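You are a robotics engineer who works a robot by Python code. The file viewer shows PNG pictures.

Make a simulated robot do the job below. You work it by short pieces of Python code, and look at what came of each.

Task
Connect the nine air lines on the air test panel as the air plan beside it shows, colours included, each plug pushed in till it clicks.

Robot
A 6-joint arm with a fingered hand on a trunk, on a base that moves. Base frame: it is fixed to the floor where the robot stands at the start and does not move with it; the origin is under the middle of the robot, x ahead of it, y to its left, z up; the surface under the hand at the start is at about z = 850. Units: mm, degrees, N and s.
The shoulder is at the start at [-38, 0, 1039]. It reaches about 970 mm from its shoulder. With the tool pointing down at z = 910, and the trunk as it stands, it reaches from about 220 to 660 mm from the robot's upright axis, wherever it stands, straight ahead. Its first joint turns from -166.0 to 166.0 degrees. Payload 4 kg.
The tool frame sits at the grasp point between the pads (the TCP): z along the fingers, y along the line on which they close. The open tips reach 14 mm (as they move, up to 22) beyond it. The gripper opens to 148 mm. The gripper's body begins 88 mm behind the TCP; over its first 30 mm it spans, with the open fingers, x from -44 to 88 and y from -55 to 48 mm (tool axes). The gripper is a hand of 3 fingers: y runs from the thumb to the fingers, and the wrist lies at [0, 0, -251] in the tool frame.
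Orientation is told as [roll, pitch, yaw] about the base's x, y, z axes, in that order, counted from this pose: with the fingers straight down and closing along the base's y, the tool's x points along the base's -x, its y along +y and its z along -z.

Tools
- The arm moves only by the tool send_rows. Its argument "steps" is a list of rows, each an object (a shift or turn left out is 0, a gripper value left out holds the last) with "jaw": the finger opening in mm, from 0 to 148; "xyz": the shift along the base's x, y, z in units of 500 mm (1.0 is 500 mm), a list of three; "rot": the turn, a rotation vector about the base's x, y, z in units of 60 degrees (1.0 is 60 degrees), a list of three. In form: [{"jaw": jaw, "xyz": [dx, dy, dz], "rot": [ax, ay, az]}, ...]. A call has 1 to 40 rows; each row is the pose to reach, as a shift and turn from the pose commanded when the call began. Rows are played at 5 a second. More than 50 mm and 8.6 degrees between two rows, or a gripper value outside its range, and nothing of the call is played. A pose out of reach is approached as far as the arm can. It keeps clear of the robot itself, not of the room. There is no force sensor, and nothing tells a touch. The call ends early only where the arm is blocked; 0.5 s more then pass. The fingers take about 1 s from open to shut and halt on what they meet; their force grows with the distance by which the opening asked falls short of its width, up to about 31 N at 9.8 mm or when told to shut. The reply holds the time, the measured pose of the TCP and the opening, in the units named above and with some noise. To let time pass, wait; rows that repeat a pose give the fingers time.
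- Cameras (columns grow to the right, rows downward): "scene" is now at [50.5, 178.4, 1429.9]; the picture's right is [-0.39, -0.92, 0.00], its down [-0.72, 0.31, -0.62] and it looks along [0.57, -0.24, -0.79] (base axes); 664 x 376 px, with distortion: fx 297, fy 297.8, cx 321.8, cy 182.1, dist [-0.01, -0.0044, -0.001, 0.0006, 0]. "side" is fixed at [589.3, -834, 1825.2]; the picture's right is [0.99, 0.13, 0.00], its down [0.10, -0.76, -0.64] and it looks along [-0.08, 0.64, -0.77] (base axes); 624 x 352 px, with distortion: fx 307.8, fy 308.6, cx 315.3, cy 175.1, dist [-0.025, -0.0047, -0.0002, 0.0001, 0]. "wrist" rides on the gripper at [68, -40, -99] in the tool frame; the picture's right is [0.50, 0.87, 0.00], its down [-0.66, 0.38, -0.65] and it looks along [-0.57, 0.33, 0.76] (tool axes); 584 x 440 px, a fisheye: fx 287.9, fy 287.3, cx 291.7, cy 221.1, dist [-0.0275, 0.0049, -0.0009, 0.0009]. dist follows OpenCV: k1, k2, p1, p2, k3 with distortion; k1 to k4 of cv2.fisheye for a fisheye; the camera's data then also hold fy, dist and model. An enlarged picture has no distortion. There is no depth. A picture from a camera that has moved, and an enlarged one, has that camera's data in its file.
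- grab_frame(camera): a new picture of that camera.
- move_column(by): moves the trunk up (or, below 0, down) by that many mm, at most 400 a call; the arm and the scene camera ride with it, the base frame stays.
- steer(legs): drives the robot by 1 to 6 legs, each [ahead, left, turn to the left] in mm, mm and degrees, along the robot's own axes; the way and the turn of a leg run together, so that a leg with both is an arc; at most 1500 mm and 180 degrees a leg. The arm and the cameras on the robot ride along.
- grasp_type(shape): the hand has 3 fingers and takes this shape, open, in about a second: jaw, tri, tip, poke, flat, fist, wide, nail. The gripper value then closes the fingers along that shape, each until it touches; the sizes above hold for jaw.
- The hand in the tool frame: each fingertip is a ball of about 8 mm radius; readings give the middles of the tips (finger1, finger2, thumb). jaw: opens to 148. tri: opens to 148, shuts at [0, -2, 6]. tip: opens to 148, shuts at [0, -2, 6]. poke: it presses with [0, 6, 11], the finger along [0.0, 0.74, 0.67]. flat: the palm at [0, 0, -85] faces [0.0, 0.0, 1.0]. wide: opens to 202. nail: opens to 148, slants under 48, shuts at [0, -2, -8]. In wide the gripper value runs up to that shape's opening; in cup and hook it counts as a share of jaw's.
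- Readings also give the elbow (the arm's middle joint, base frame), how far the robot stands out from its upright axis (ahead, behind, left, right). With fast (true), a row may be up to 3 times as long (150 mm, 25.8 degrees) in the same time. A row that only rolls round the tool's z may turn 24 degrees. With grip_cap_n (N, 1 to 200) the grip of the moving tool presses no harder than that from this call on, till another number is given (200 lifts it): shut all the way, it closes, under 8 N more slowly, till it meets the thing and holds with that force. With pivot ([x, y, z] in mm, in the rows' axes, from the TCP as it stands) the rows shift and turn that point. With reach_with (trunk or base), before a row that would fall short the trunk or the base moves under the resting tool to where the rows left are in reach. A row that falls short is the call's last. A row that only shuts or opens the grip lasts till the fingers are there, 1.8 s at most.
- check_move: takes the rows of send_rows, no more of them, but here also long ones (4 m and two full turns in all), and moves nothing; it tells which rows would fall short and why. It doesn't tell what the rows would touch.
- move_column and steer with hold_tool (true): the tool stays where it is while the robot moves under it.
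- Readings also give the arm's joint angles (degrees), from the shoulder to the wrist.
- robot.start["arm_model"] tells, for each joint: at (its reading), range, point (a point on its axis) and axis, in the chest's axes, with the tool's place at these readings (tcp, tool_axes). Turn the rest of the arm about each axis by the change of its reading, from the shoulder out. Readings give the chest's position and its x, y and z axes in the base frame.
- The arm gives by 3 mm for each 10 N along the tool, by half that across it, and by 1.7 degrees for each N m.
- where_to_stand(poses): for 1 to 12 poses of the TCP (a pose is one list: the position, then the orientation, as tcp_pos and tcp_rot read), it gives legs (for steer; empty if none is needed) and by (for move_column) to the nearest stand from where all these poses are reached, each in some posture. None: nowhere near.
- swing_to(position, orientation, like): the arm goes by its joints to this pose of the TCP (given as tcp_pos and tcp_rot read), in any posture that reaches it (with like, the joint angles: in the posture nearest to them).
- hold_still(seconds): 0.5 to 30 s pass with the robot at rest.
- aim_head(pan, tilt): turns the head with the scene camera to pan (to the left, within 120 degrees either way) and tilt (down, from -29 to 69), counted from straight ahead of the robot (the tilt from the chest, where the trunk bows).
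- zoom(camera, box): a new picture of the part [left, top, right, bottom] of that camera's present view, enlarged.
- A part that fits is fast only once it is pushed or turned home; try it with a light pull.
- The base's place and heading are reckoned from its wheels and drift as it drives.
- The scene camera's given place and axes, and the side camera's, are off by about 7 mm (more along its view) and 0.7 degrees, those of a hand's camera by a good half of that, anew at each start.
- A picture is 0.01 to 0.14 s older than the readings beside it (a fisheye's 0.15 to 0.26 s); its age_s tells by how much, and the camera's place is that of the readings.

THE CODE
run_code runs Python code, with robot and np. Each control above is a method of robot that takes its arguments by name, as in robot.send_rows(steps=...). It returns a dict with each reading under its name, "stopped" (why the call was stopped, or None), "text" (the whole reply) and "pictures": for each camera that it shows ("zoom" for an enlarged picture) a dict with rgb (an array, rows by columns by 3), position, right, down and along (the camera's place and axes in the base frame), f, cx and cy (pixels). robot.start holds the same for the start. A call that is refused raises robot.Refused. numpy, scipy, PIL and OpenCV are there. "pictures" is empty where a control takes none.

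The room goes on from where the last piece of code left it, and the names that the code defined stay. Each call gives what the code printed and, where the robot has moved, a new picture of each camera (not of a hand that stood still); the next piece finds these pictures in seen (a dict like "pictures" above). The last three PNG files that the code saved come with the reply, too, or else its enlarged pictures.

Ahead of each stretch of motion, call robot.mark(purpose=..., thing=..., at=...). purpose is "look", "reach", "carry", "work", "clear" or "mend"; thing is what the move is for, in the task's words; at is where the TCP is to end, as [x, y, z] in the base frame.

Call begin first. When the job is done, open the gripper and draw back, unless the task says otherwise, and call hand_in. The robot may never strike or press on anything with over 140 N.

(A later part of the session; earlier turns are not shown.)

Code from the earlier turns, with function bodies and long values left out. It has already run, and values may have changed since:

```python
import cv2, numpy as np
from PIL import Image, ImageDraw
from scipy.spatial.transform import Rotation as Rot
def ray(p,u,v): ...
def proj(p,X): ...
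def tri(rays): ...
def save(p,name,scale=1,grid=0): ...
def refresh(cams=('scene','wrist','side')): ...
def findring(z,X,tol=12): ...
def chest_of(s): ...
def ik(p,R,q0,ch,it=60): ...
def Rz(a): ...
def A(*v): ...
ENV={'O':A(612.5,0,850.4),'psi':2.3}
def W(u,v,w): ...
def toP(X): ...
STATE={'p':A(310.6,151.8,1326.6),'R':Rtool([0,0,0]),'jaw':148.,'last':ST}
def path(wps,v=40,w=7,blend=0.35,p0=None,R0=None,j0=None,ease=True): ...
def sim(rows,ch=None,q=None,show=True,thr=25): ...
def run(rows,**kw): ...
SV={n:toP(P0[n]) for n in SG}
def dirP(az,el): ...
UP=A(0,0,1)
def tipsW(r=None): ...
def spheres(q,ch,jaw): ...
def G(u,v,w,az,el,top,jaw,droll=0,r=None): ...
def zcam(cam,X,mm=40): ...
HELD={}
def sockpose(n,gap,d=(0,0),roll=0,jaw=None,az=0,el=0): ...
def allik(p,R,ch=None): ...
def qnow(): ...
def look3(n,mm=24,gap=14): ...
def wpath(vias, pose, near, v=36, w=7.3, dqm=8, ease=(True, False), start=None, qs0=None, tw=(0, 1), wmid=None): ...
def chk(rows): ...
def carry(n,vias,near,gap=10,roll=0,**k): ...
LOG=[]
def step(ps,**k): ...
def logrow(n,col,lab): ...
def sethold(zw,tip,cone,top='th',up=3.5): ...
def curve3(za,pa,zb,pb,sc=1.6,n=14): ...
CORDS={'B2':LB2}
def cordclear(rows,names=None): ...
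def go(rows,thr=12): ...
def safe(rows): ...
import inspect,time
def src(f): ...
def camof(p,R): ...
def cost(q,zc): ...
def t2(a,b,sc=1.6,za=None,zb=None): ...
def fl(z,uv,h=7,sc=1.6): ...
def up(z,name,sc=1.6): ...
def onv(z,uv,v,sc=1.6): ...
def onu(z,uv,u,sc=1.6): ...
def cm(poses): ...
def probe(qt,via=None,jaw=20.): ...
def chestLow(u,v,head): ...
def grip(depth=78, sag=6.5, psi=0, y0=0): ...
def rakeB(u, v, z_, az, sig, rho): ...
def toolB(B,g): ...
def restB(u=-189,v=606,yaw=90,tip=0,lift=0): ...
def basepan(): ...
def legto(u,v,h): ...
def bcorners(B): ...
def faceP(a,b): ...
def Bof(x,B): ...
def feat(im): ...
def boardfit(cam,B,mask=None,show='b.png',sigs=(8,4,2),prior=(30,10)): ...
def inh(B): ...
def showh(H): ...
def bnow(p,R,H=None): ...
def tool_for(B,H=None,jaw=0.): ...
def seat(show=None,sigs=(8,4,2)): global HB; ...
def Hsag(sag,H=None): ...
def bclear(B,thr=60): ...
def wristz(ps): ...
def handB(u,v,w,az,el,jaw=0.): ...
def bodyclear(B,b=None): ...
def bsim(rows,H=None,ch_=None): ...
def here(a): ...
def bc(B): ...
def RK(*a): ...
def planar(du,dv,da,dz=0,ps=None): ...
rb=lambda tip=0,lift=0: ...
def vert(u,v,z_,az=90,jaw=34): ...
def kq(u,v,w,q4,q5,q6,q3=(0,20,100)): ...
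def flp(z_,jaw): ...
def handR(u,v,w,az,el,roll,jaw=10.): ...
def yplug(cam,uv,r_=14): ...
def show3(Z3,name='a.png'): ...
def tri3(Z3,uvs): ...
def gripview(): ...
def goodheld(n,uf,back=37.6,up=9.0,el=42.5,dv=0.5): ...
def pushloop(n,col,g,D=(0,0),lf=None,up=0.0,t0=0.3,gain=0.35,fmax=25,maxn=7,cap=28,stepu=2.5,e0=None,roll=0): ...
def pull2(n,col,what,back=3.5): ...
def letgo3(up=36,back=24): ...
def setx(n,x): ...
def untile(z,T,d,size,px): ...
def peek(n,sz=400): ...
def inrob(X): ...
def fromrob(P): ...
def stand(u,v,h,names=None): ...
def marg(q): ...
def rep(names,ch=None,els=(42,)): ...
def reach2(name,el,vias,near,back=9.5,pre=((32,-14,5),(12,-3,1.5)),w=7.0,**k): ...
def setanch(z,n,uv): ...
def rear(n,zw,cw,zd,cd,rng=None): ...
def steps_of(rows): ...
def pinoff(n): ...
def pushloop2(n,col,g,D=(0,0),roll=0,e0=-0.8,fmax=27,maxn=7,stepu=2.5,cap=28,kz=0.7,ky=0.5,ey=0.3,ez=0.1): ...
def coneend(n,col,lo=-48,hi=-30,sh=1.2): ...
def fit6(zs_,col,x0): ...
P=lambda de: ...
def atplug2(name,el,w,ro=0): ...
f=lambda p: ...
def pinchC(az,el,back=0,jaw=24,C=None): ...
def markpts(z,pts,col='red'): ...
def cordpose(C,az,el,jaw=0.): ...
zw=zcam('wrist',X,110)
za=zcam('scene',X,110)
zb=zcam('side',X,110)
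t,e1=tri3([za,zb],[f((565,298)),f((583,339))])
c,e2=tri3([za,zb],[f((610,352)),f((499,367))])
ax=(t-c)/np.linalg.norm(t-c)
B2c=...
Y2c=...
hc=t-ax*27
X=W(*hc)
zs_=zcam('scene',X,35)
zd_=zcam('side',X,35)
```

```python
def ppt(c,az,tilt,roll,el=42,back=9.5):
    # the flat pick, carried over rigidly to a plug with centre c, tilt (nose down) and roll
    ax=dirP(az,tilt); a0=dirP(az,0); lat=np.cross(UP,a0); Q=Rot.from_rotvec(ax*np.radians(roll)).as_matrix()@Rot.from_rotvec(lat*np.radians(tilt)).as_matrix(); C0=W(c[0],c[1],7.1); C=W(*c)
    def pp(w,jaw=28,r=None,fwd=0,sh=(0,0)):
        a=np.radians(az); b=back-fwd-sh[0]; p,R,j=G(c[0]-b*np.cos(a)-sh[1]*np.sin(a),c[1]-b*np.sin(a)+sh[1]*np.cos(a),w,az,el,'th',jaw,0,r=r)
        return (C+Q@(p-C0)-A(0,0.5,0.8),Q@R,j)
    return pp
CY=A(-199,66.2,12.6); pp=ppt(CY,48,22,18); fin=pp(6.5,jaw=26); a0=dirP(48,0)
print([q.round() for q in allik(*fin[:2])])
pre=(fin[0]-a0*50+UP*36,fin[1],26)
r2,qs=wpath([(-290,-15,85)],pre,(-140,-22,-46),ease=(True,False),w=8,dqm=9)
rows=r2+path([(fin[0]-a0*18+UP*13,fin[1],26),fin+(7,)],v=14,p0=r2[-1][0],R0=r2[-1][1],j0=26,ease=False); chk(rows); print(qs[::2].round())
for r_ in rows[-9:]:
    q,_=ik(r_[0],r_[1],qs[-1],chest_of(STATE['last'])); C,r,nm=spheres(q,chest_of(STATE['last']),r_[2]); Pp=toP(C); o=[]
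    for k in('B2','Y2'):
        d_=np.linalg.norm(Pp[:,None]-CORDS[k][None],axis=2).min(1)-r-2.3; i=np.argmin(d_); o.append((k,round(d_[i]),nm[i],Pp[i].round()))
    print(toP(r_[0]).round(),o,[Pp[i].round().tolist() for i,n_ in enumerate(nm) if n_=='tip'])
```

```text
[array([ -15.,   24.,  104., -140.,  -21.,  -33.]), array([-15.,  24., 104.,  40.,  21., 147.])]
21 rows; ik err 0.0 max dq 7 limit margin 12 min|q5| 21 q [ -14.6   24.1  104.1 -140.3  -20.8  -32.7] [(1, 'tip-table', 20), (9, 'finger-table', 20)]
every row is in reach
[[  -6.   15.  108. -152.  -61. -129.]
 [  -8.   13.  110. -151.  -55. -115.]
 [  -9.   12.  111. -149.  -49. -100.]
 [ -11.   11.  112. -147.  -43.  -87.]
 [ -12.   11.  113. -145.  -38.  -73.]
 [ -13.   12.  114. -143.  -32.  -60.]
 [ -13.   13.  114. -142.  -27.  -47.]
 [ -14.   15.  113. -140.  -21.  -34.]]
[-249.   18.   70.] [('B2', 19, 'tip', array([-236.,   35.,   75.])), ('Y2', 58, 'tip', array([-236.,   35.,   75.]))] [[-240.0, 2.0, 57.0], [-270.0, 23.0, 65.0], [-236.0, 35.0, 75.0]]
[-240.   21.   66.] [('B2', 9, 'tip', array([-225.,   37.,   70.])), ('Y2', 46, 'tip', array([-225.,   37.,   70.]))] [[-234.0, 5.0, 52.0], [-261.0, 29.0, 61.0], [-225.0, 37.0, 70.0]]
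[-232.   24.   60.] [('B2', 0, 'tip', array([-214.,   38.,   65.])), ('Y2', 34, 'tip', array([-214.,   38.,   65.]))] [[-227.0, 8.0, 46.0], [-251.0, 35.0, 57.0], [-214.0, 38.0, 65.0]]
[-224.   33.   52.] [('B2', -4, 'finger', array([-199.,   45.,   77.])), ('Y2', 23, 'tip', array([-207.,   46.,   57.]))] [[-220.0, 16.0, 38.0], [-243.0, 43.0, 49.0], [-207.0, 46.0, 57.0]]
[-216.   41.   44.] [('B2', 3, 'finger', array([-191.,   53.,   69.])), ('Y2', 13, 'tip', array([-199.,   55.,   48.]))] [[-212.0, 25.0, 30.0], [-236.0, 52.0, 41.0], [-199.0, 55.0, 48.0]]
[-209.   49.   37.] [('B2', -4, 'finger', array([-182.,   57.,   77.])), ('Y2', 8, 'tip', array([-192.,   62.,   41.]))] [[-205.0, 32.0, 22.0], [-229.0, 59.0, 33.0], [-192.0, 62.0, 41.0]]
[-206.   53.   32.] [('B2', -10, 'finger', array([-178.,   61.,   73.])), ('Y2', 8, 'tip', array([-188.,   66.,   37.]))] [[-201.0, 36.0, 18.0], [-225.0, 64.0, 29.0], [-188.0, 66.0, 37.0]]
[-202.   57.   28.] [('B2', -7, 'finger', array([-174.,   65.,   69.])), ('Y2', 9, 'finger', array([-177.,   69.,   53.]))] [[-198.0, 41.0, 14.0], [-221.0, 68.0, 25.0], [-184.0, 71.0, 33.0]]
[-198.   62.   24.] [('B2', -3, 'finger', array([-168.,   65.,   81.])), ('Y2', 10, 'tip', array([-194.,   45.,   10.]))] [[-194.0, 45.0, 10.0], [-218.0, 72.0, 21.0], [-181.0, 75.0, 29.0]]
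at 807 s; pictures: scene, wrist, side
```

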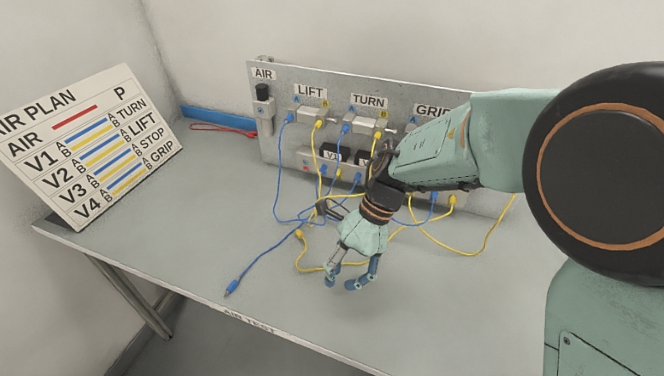

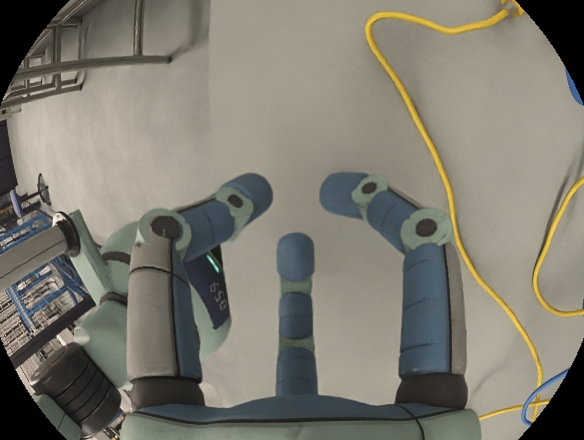

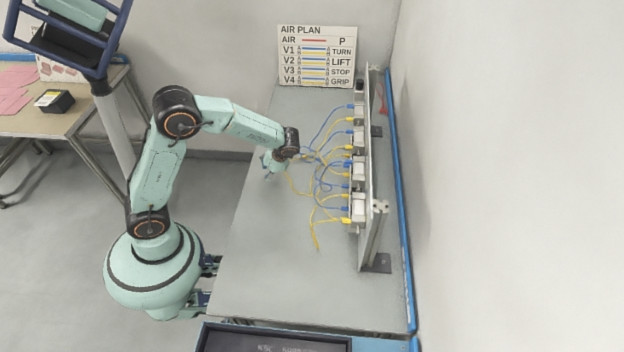

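```python
pre=(fin[0]-a0*62+UP*24,fin[1],26)
r2,qs=wpath([(-292,-25,70)],pre,(-140,-22,-46),ease=(True,False),w=8,dqm=9)
rows=r2+path([(fin[0]-a0*20+UP*9,fin[1],26),fin+(7,)],v=13,p0=r2[-1][0],R0=r2[-1][1],j0=26,ease=False); chk(rows); safe(rows)
robot.mark(purpose='mend',thing='grip the yellow plug for GRIP B anew',at=rows[-1][0].tolist()); run(rows,grip_cap_n=8)
time.sleep(0.3); refresh(); zw=zcam('wrist',W(*CY),38); zs_=zcam('scene',W(*CY),50); zd_=zcam('side',W(*CY),50); save(zw,'a.png'); save(zs_,'b.png'); save(zd_,'c.png')
```

```text
22 rows; ik err 0.0 max dq 7 limit margin 12 min|q5| 19 q [ -14.6   24.1  104.1 -140.3  -20.8  -32.7] [(1, 'tip-table', 21), (9, 'finger-table', 21)]
every row is in reach
t 811.9 stopped None tcp [414.3, 63.0, 877.0] [-25.2, -16.6, 134.3] err [-0.2 -0.1  0.9] [ 0.1 -0.2 -0.1] open 28.1
at 812 s; pictures: scene, wrist, side, a.png, b.png, c.png
```

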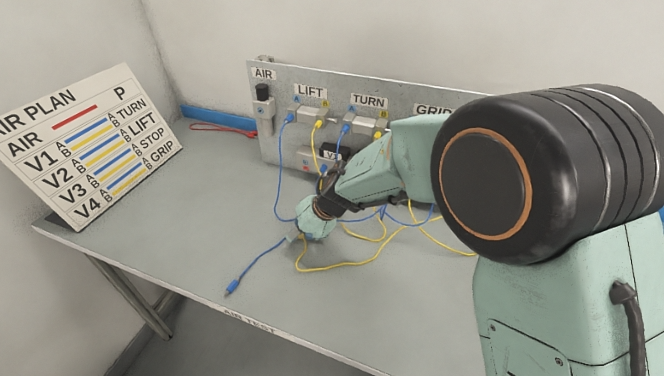

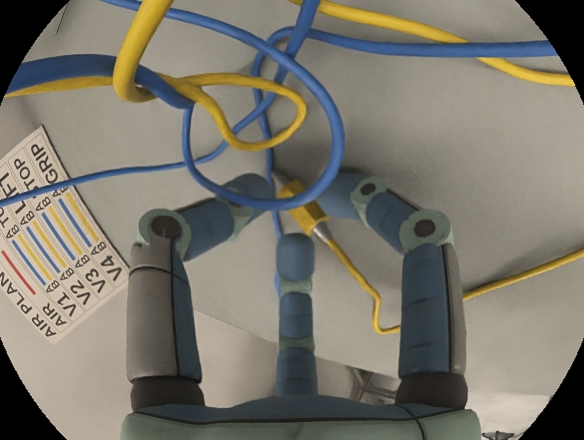

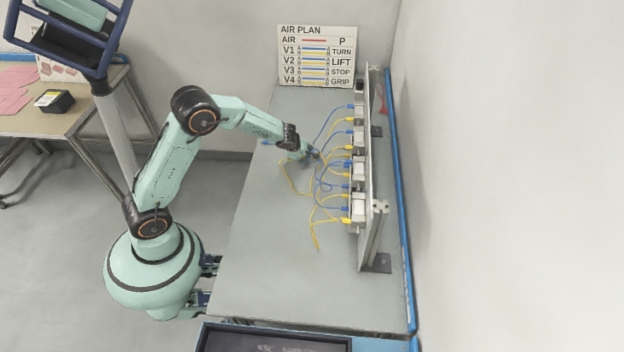

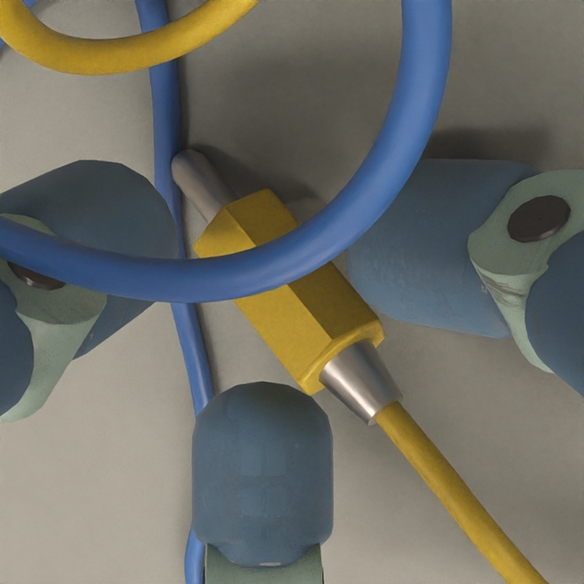

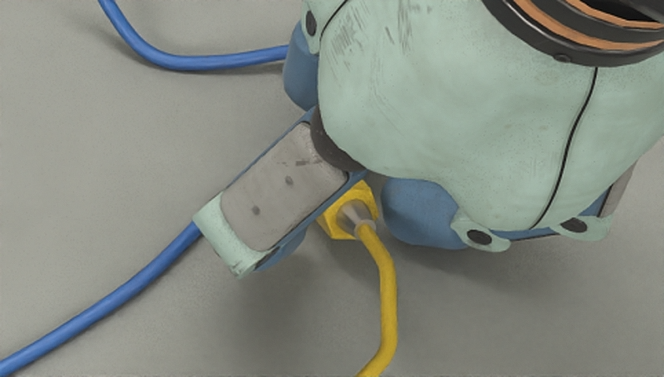

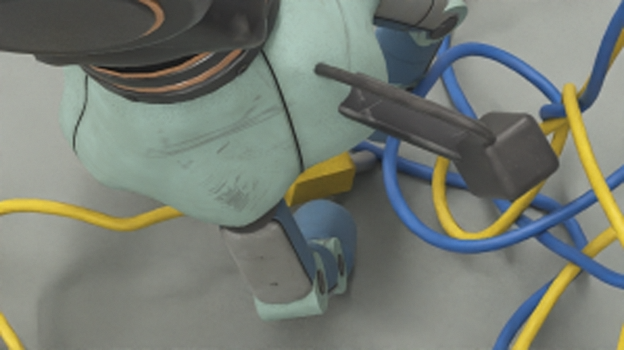

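```python
c,e=tri3([zw,zs_],[(387,411),(365,229)]); t,e2=tri3([zw,zd_],[(183,159),(376,153)]); print(c.round(1),e,t.round(1),e2)
axp=Rz(-ENV['psi'])@dirP(48,22); print('assumed cone',(CY-axp*22.3).round(1),'tip',(CY+axp*27).round(1))
T=[toP(x) for x in tipsW()]; print(np.round(T,1))
im=markpts(zs_,T+[CY-axp*22.3,CY-axp*12.7]); im.save('a.png'); markpts(zd_,T+[CY+axp*27,CY+axp*12.7]).save('b.png'); markpts(zw,T+[CY-axp*22.3,CY+axp*27]).save('c.png')
```

```text
[-212.4   51.2   19.6] [0.3 0.3] [-180.4   81.8    5.4] [0.6 0.6]
assumed cone [-212.8   50.8   21. ] tip [-182.2   84.8    2.5]
[[-194.8   45.2   10.1]
 [-217.1   72.3   20.8]
 [-181.7   75.7   28.8]]
at 812 s; pictures: a.png, b.png, c.png
```

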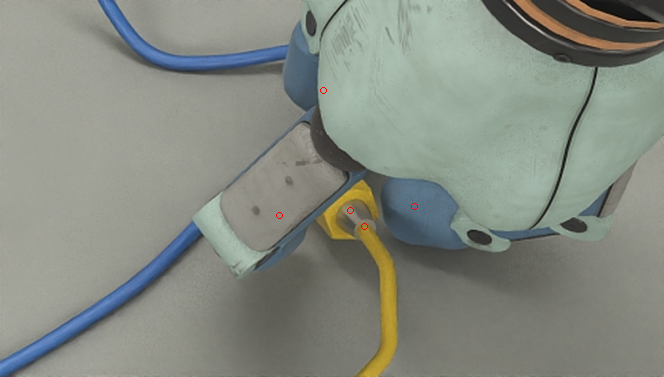

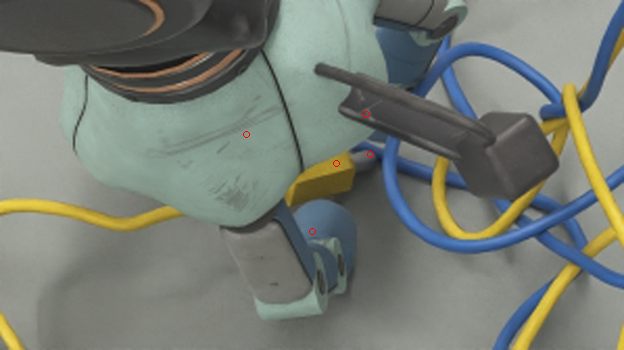

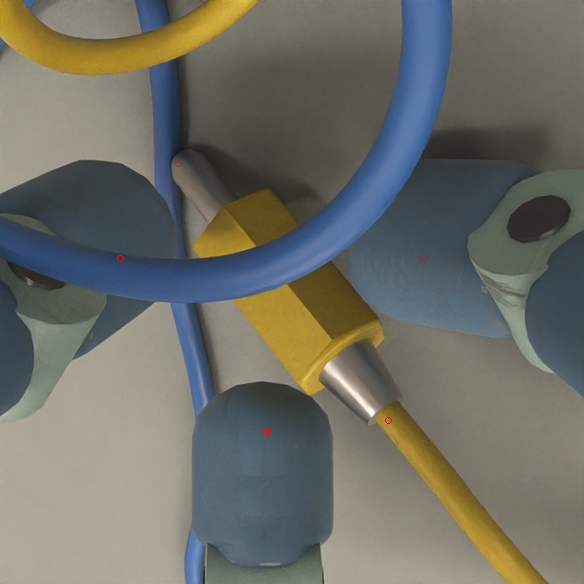

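```python
def close2(pp,out,w=5.6,sh=(0,0),cap=14):
    q=lambda jaw,r:pp(w,jaw=jaw,r=r,sh=sh)
    r=run([q(j,rr) for j,rr in[(23,19.5),(18,17),(13,15.5),(10,15.5)]],grip_cap_n=8); print(r['fingertips'])
    p,R,_=q(8,15.5); rows=[(p,R,8.),(p,R,8.)]; rows+=path([(p+o,R,8.) for o in out],v=16,p0=p,R0=R,j0=8)
    r=run(rows,grip_cap_n=cap); print(r['fingertips']); refresh()
close2(pp,[-a0*14+UP*12,-a0*62+UP*34],w=4.8,sh=(0.8,-0.4)); zw=gripview()
```

```text
t 813.5 stopped None tcp [413.0, 63.0, 872.2] [-25.2, -16.6, 134.2] err [ 0.6  1.2 -0.8] [ 0.1 -0.2 -0.2] open 18.4
[[13.3, 4.1, 3.8], [-13.7, 5.0, 4.2], [-0.3, -9.8, 2.8]]
t 815.6 stopped None tcp [373.5, 14.3, 907.5] [-25.2, -16.6, 134.2] err [-0.1  0.9  0.5] [ 0.1 -0.2 -0.2] open 11.0
[[10.7, 3.2, 4.4], [-10.7, 3.8, 3.7], [-0.6, -5.5, 2.0]]
at 816 s; pictures: scene, wrist, side, a.png, b.png
```

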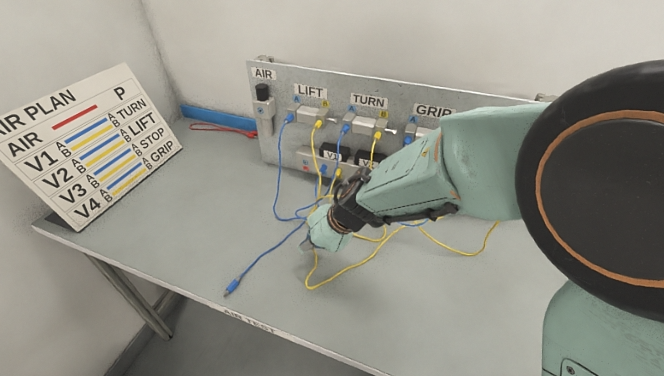

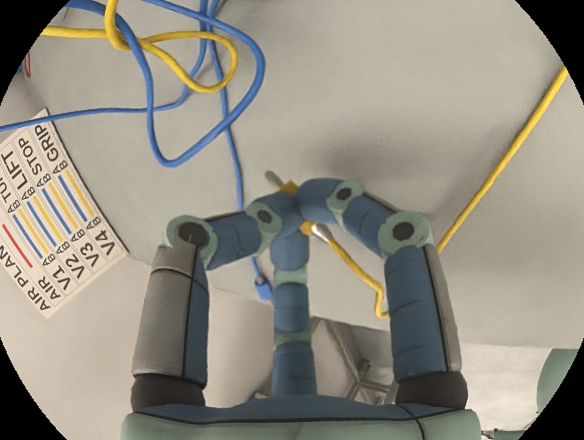

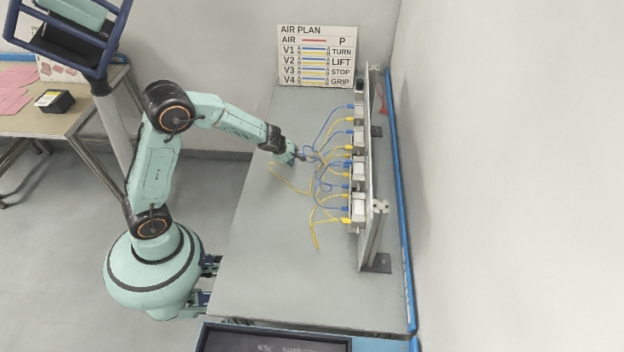

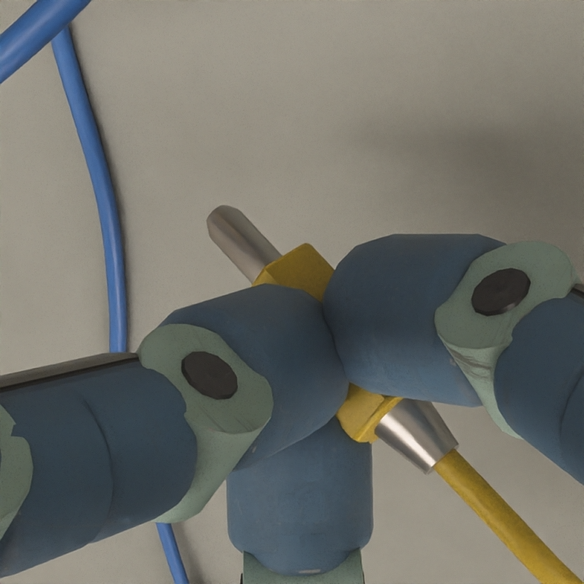

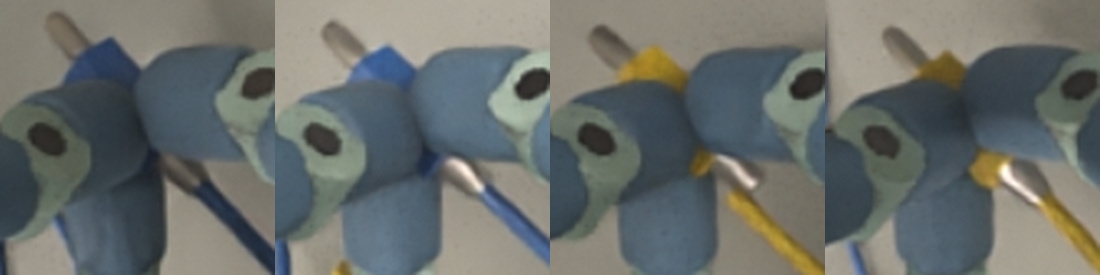

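```python
sethold(zw,(215,213),(443,459),up=3); print('pitch',np.degrees(np.arccos(HELD['ax'][2])))
ROLL=-13
rows=carry('GB',[(-255,-60,140),(-200,-165,212),(-115,-208,226)],(-50,38,-120),roll=ROLL); cordclear(rows); sim(rows,thr=45)
print()
for p,R,j in rows[::2]:
    a=Rz(-ENV['psi'])@R@HELD['ax']; print(np.degrees([np.arctan2(a[1],a[0]),-np.arcsin(a[2])]).round(),end=' ')
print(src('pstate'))
```

```text
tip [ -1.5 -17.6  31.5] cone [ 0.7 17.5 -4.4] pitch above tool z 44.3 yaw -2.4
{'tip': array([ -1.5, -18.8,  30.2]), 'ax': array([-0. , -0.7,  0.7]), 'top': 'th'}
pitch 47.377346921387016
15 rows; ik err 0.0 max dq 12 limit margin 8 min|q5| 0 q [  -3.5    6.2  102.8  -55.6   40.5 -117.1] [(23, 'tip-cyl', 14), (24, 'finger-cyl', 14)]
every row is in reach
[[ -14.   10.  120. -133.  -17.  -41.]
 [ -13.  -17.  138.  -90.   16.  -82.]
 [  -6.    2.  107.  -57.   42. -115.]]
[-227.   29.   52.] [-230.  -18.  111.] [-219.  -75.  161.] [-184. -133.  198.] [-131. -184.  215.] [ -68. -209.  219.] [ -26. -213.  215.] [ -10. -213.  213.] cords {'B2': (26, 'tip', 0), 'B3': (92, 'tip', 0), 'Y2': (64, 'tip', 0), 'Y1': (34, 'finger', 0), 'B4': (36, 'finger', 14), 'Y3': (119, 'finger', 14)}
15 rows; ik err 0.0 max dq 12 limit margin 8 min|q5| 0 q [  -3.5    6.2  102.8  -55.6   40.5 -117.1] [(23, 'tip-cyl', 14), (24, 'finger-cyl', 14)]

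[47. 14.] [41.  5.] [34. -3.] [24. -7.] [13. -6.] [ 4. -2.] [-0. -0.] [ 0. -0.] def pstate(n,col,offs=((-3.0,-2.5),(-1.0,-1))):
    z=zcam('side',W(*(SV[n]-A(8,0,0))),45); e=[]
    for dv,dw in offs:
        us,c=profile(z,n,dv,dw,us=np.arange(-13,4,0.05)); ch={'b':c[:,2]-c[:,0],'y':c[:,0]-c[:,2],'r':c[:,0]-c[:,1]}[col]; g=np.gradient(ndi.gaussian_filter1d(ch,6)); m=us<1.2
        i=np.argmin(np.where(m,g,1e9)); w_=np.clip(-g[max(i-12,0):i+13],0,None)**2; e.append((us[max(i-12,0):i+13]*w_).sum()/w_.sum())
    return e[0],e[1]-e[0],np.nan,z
at 816 s; pictures: scene, wrist, side
```

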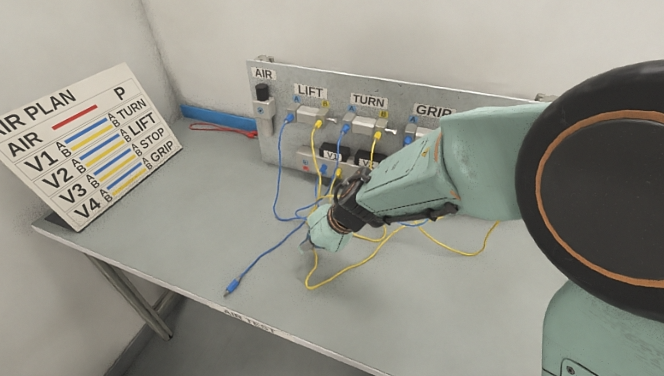

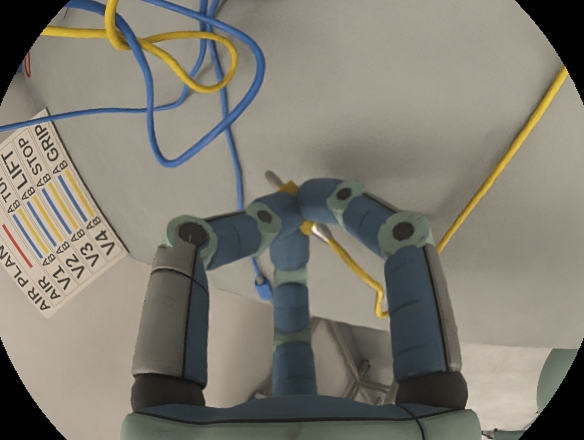

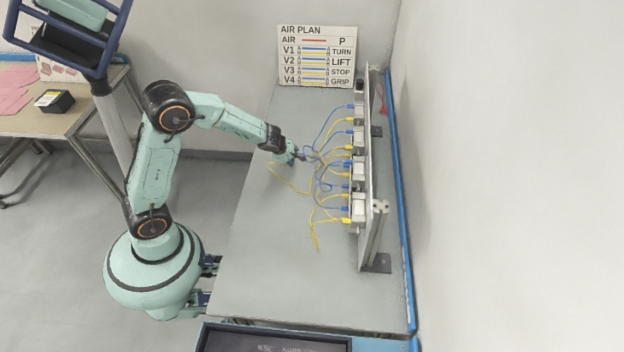

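```python
exec(src('pstate').replace('np.arange(-13,4,0.05)','np.arange(-21,4,0.05)'))
robot.mark(purpose='carry',thing='yellow air line plug to GRIP B',at=rows[-1][0].tolist())
go(rows); time.sleep(0.5); print(qnow()); zw,zs,zd=look3('GB'); save(zw,'a.png'); save(zd,'c.png')
```

```text
t 819.1 stopped None tcp [583.1, -199.5, 1074.5] [-43.4, 15.6, 90.5] err [-0.3 -0.1  0.8] [ 0.  -0.  -0.2] open 10.6
[  -3.5    6.   103.1  -55.7   40.6 -116.8]
at 819 s; pictures: scene, wrist, side, a.png, c.png
```

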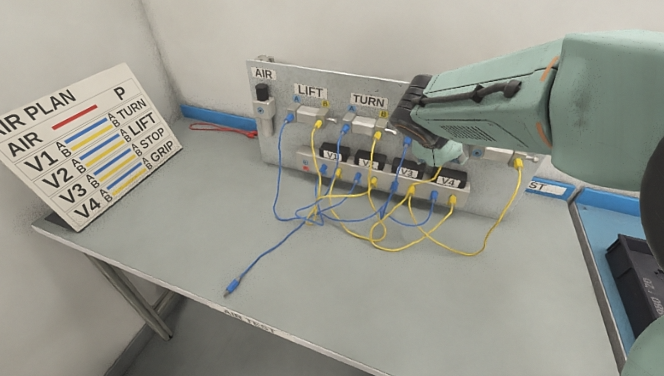

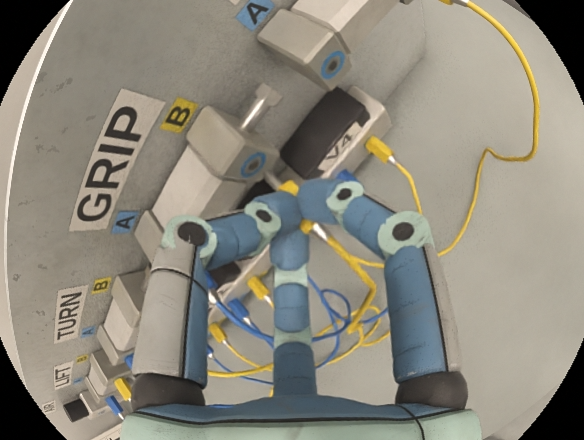

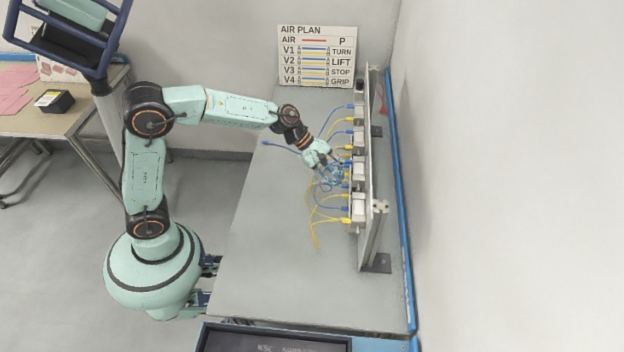

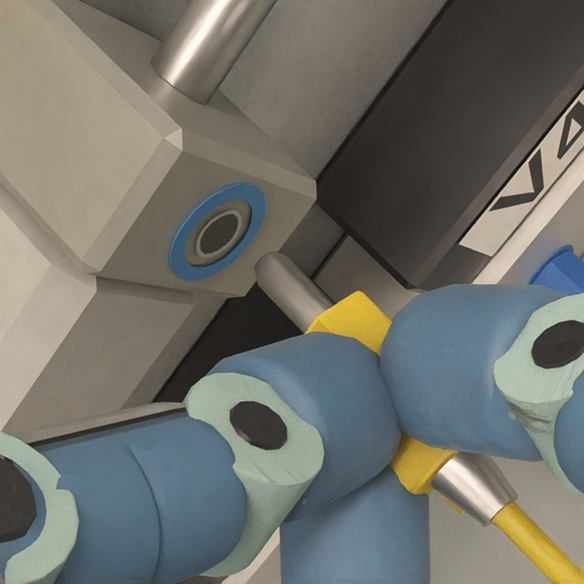

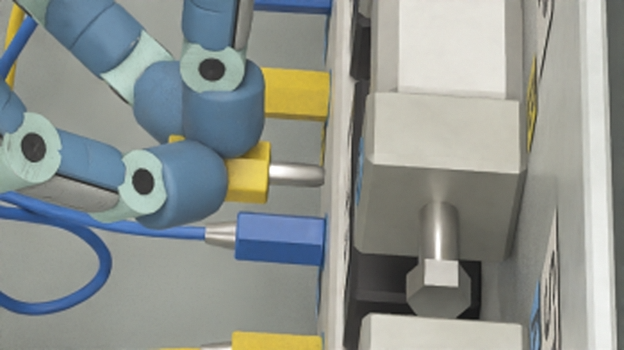

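```python
x=align2('GB','y',zw,(263,260),(502,511),None,None,None,zd,(325,177),None); print(pinoff('GB'))
```

```text
wrist ring shift [ 3.  -1.3  1.4] dia 17.4
side tilt -0.0 q 1.0
tip rel. socket [-8.8 -1.9 -0.3] az -1.3 el -1.5; side shift 0.8 0.3 wrist range 3.1 res 1.9 | model [-12.7  -0.4   0. ] 0.0 -0.1
[-42.    0.2   2.6]
at 819 s; pictures: al.png
```

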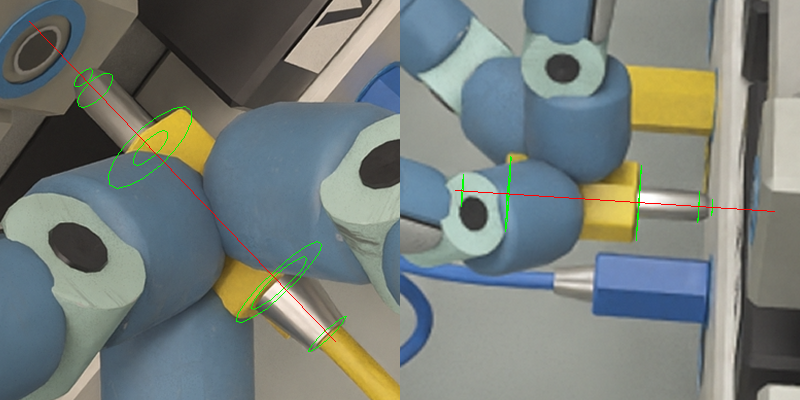

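```python
def tipgeo(n,zw,tw,ring,zd,td,rd):
    # tip relative to the hole from both pictures, each anchored on the ring's centre in that picture
    X0=W(*SV[n]); out=[]
    for z,t,r in((zw,tw,ring),(zd,td,rd)):
        o,d_=ray(z,*r); o2=o+(X0-o)-d_*((X0-o)@d_)
        if z is zw: o2=o2+d_*3.5
        out.append((o2,ray(z,*t)[1]))
    X,e=tri(out)[:2]; print('tip',(toP(X)-SV[n]).round(2),'miss',np.round(e,2),'rays',[(Rz(-ENV['psi'])@r[1]).round(2) for r in out])
zr=zcam('side',W(*SV['GB']),16); save(zr,'a.png'); print(proj(zr,np.array([W(*SV['GB'])])),proj(zd,np.array([W(*SV['GB'])])), zr['f']/zd['f'])
```

```text
[[313.1 175. ]] [[362.7 175.5]] 1.1678637176861049
at 819 s; pictures: a.png
```

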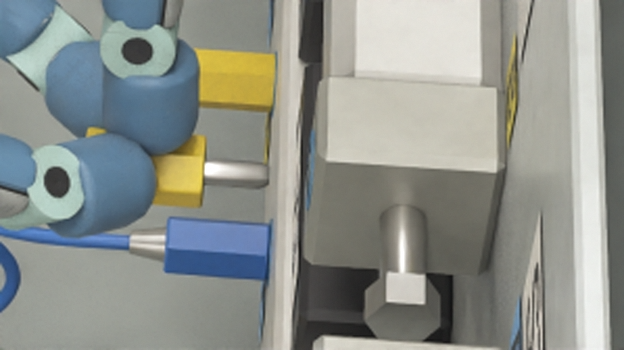

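```python
def sidering(z,n):
    uv=proj(z,np.array([W(*SV[n])]))[0]; s=z['f']/((W(*SV[n])-z['position'])@z['along']); c=z['rgb'].astype(float); ch=c[...,2]-c[...,0]; yy,xx=np.mgrid[:ch.shape[0],:ch.shape[1]]
    m=(np.abs(xx-uv[0])<3*s)&(np.abs(yy-uv[1])<12*s); w_=np.clip(ch-8,0,None)*m; ys=np.where(w_.sum(1)>0.25*w_.sum(1).max())[0]; y=(ys.min()+ys.max())/2
    print('ring y',ys.min(),ys.max(),'model',uv.round(1)); return ((w_*xx).sum()/w_.sum(),y)
rd=sidering(zd,'GB'); print(rd); fw=findring(zw,W(*SV['GB']),8); print(fw[0])
for td in ((325,177),(326,177),(325,176)): tipgeo('GB',zw,(263,260),fw[0],zd,td,rd)
Image.fromarray(zd['rgb']).crop((250,120,390,225)).resize((840,630),Image.LANCZOS).save('a.png')
```

```text
ring y 138 203 model [362.7 175.5]
(np.float64(359.6214596133673), np.float64(170.5))
[216.5 231.3]
tip [-8.5 -1.8 -1. ] miss [0.2 0.2] rays [array([ 0.5,  0.2, -0.8]), array([ 0.1,  0.6, -0.8])]
tip [-8.3 -1.7 -1.3] miss [0.1 0.1] rays [array([ 0.5,  0.2, -0.8]), array([ 0.1,  0.6, -0.8])]
tip [-8.6 -1.8 -0.7] miss [0.1 0.1] rays [array([ 0.5,  0.2, -0.8]), array([ 0.1,  0.6, -0.8])]
at 819 s; pictures: a.png
```

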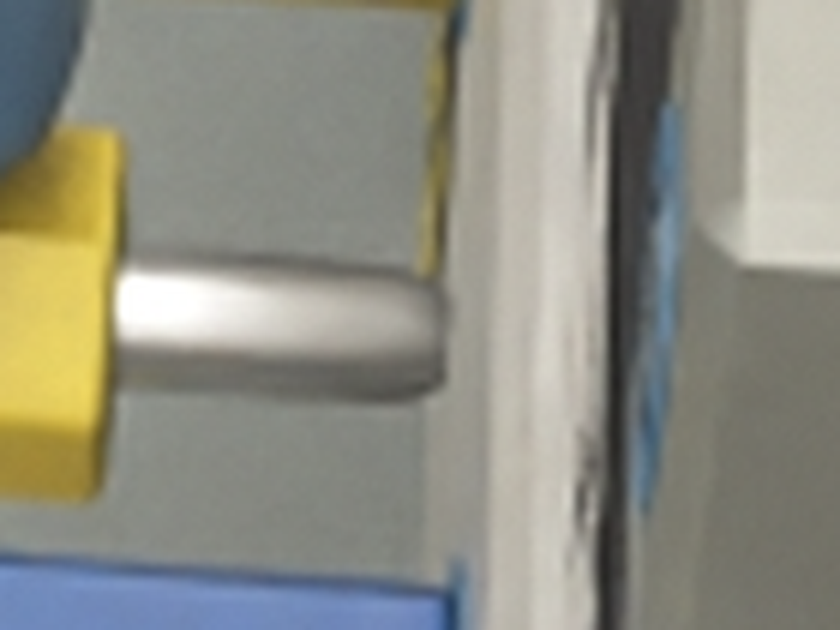

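```python
robot.mark(purpose='work',thing='push the yellow plug into GRIP B',at=sockpose('GB',-15,roll=ROLL)[0].tolist())
setx('GB',(-8.6,-1.8,-0.7,-0.8,-0.9))
rows=path([sockpose('GB',2,jaw=8,roll=ROLL)],v=4,w=3); sim(rows); run(rows); time.sleep(0.3); zw,zs,zd=look3('GB'); save(zw,'a.png')
def sidecrop(zd,f_='c.png'): Image.fromarray(zd['rgb']).crop((250,120,390,225)).resize((840,630),Image.LANCZOS).save(f_)
sidecrop(zd); sp=lambda x,y:((x+.5)/6-.5+250,(y+.5)/6-.5+120)
```

```text
3 rows; ik err 0.0 max dq 2 limit margin 45 min|q5| 39 q [  -2.4    6.6  101.2  -52.    39.4 -121.1] [(16, 'tip-cyl', 2), (18, 'finger-cyl', 2)]
t 820.3 stopped None tcp [588.7, -198.0, 1075.0] [-42.6, 14.8, 91.7] err [-1.3 -0.1 -0. ] [-0.2 -0.2 -0. ] open 10.5
at 820 s; pictures: scene, wrist, side, a.png, c.png
```

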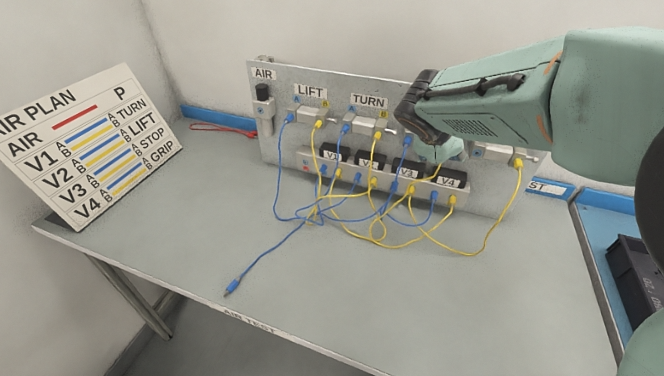

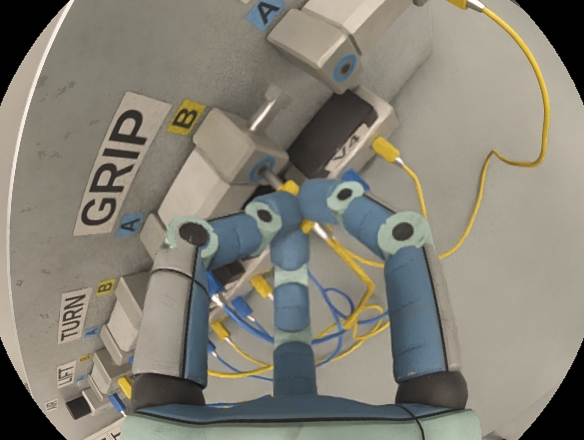

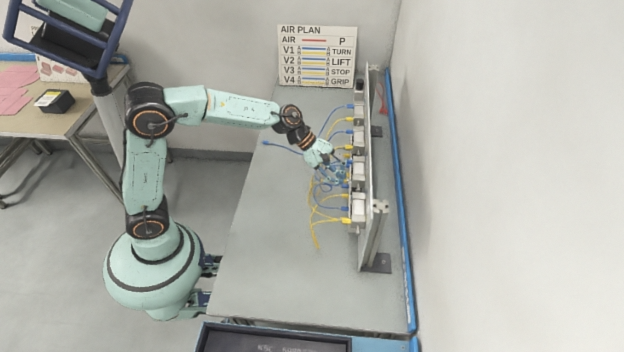

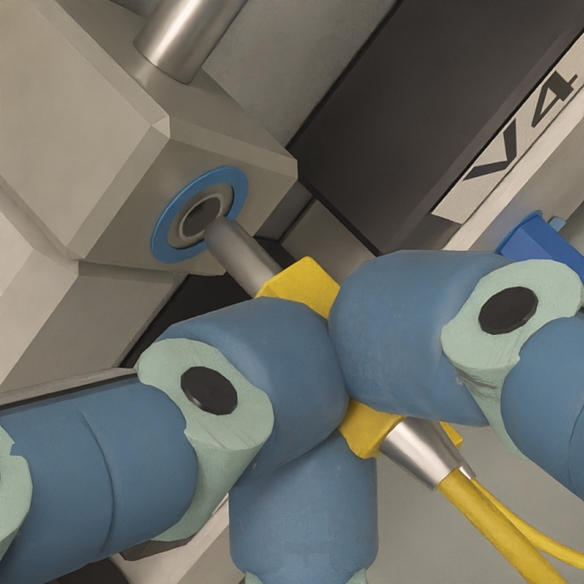

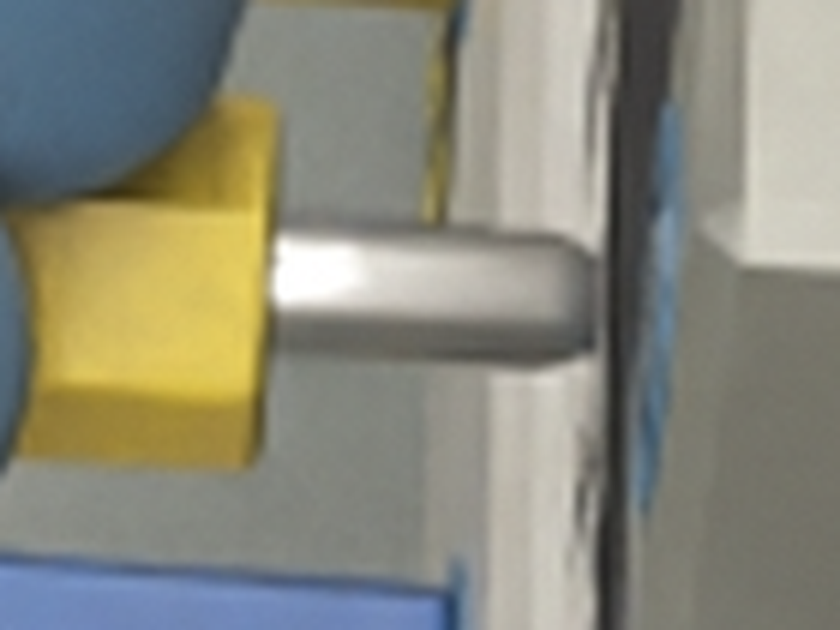

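```python
rd=sidering(zd,'GB'); tipgeo('GB',zw,(212.5,225.5),(199,214.5),zd,sp(600,304),rd)
```

```text
ring y 138 203 model [362.7 175.5]
tip [-2.6 -0.2 -0.1] miss [0.1 0.1] rays [array([ 0.5,  0.3, -0.8]), array([ 0.1,  0.6, -0.8])]
at 820 s; pictures: none, as the robot has not moved
```

```python
setx('GB',(-2.6,-0.1,-0.1,0,0))
run(path([sockpose('GB',-3.5,jaw=8,roll=ROLL)],v=2.5,ease=False)); z=logrow('GB','y',-3.5); zw,zs,zd=look3('GB'); save(zw,'a.png'); sidecrop(zd)
```

```text
t 821.4 stopped None tcp [594.7, -198.1, 1074.9] [-42.6, 14.8, 91.7] err [-1.4 -0.6 -0.2] [-0.2 -0.2 -0. ] open 11.1
  -3.5 cmd [-31.5   3.5  10.1] err [-1.4 -0.6 -0.2] hex -12.31 ( 0.0) rear-up  -0.3 deg (edge -7.1 q 1.0) [ 3.5  3.8 -6.4]
at 821 s; pictures: scene, wrist, side, a.png, c.png
```

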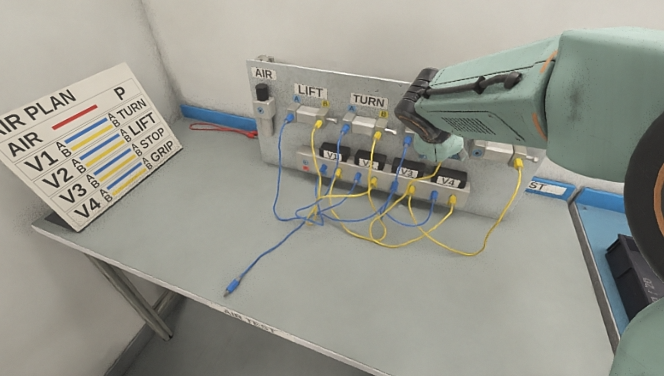

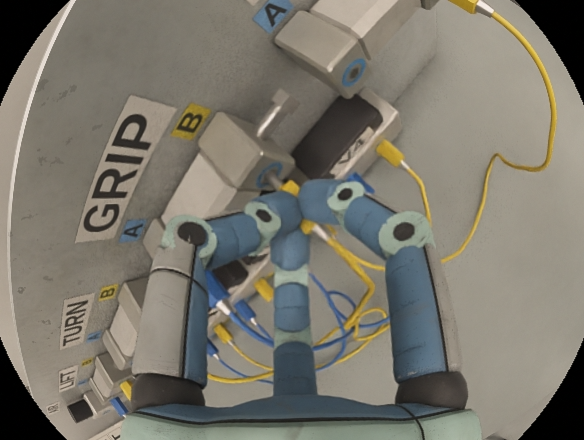

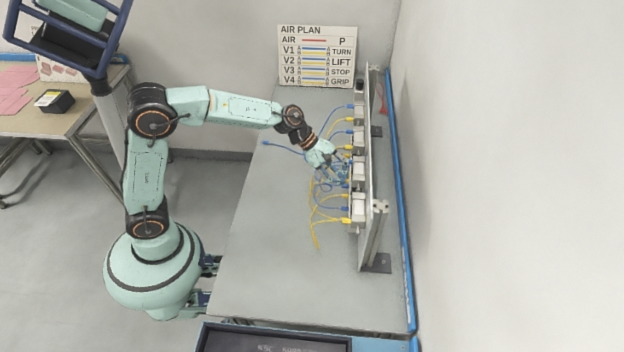

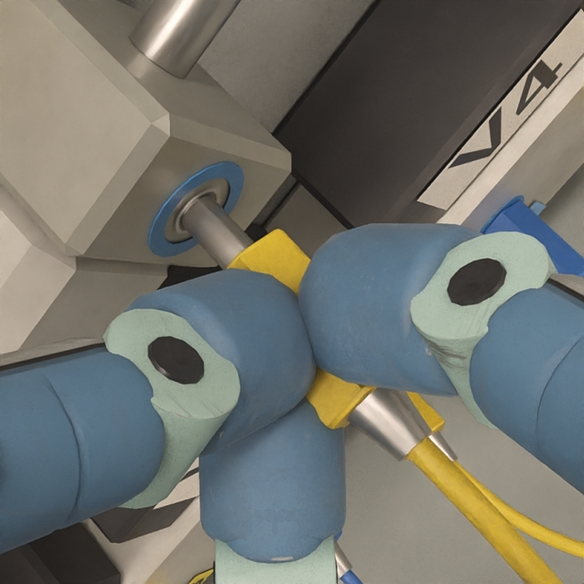

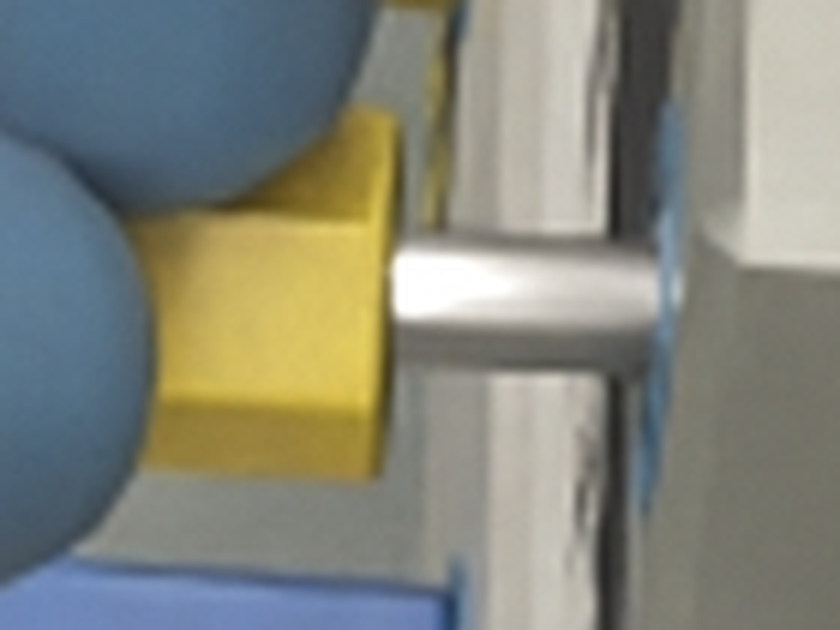

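```python
run(path([sockpose('GB',-9,jaw=8,roll=ROLL)],v=3,ease=False)); z=logrow('GB','y',-9)
if -9.5<LOG[-1][3]<-5:
    ok,g,D=pushloop2('GB','y',-9,D=(0,0.6),roll=ROLL,maxn=5); print(ok,g,D,coneend('GB','y'))
save(dict(rgb=LOG[-1][5]),'a.png')
```

```text
t 822.3 stopped None tcp [599.2, -196.9, 1074.0] [-42.5, 14.8, 91.6] err [-2.4  0.3 -1.1] [-0.2 -0.1 -0.1] open 11.2
    -9 cmd [-26.    3.5  10.1] err [-2.3  0.4 -1.1] hex -10.48 (-0.1) rear-up  -2.9 deg (edge -7.3 q 1.0) [ 4.9  4.1 -6.4]
at 822 s; pictures: scene, wrist, side, a.png
```

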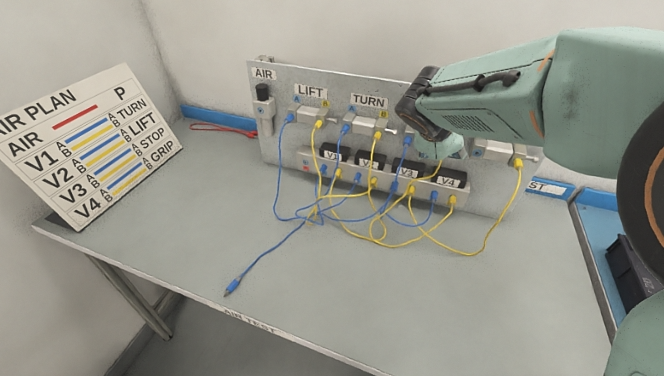

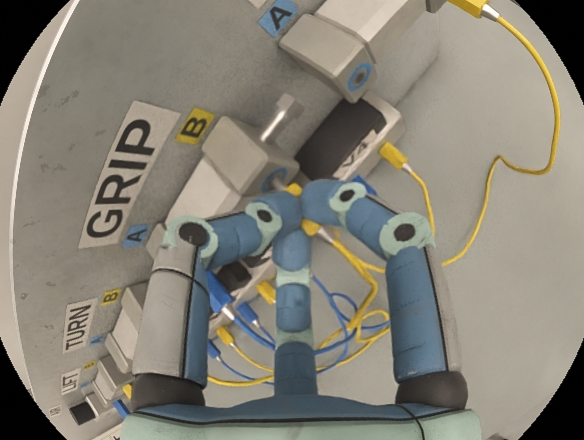

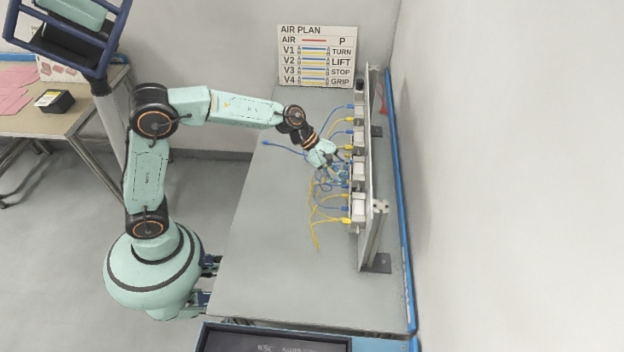

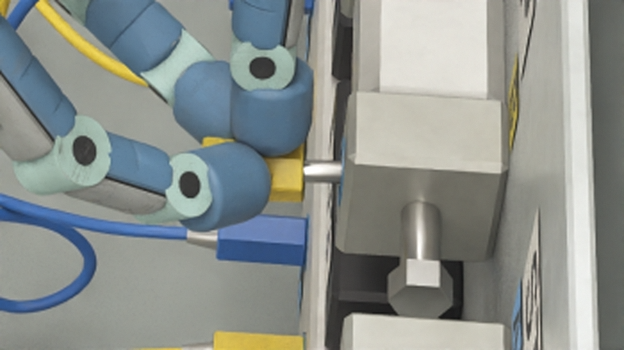

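```python
step(sockpose('GB',-9.5,(0,2.0),jaw=3,roll=ROLL),grip_cap_n=22); z=logrow('GB','y',-9.5)
if LOG[-1][3]<-8.3:
    step(sockpose('GB',-12,(0,2.0),jaw=3,roll=ROLL),grip_cap_n=22); z=logrow('GB','y',-12)
zw,zs,zd=look3('GB'); save(zw,'a.png'); save(zd,'b.png'); print(pinoff('GB'))
```

```text
-9.5 cmd [-25.5   3.5  12.1] err [-1.6  0.5  0.6] hex  -8.70 ( 0.2) rear-up   1.7 deg (edge -6.7 q 1.0) [ 4.4  4.4 -1.6]
   -12 cmd [-23.    3.5  12.1] err [-3.4  0.5  0.1] hex  -7.68 ( 0.3) rear-up   1.3 deg (edge -6.7 q 1.0) [ 4.4  3.7 -1.6]
[-22.9   1.9   5.4]
at 823 s; pictures: scene, wrist, side, a.png, b.png
```

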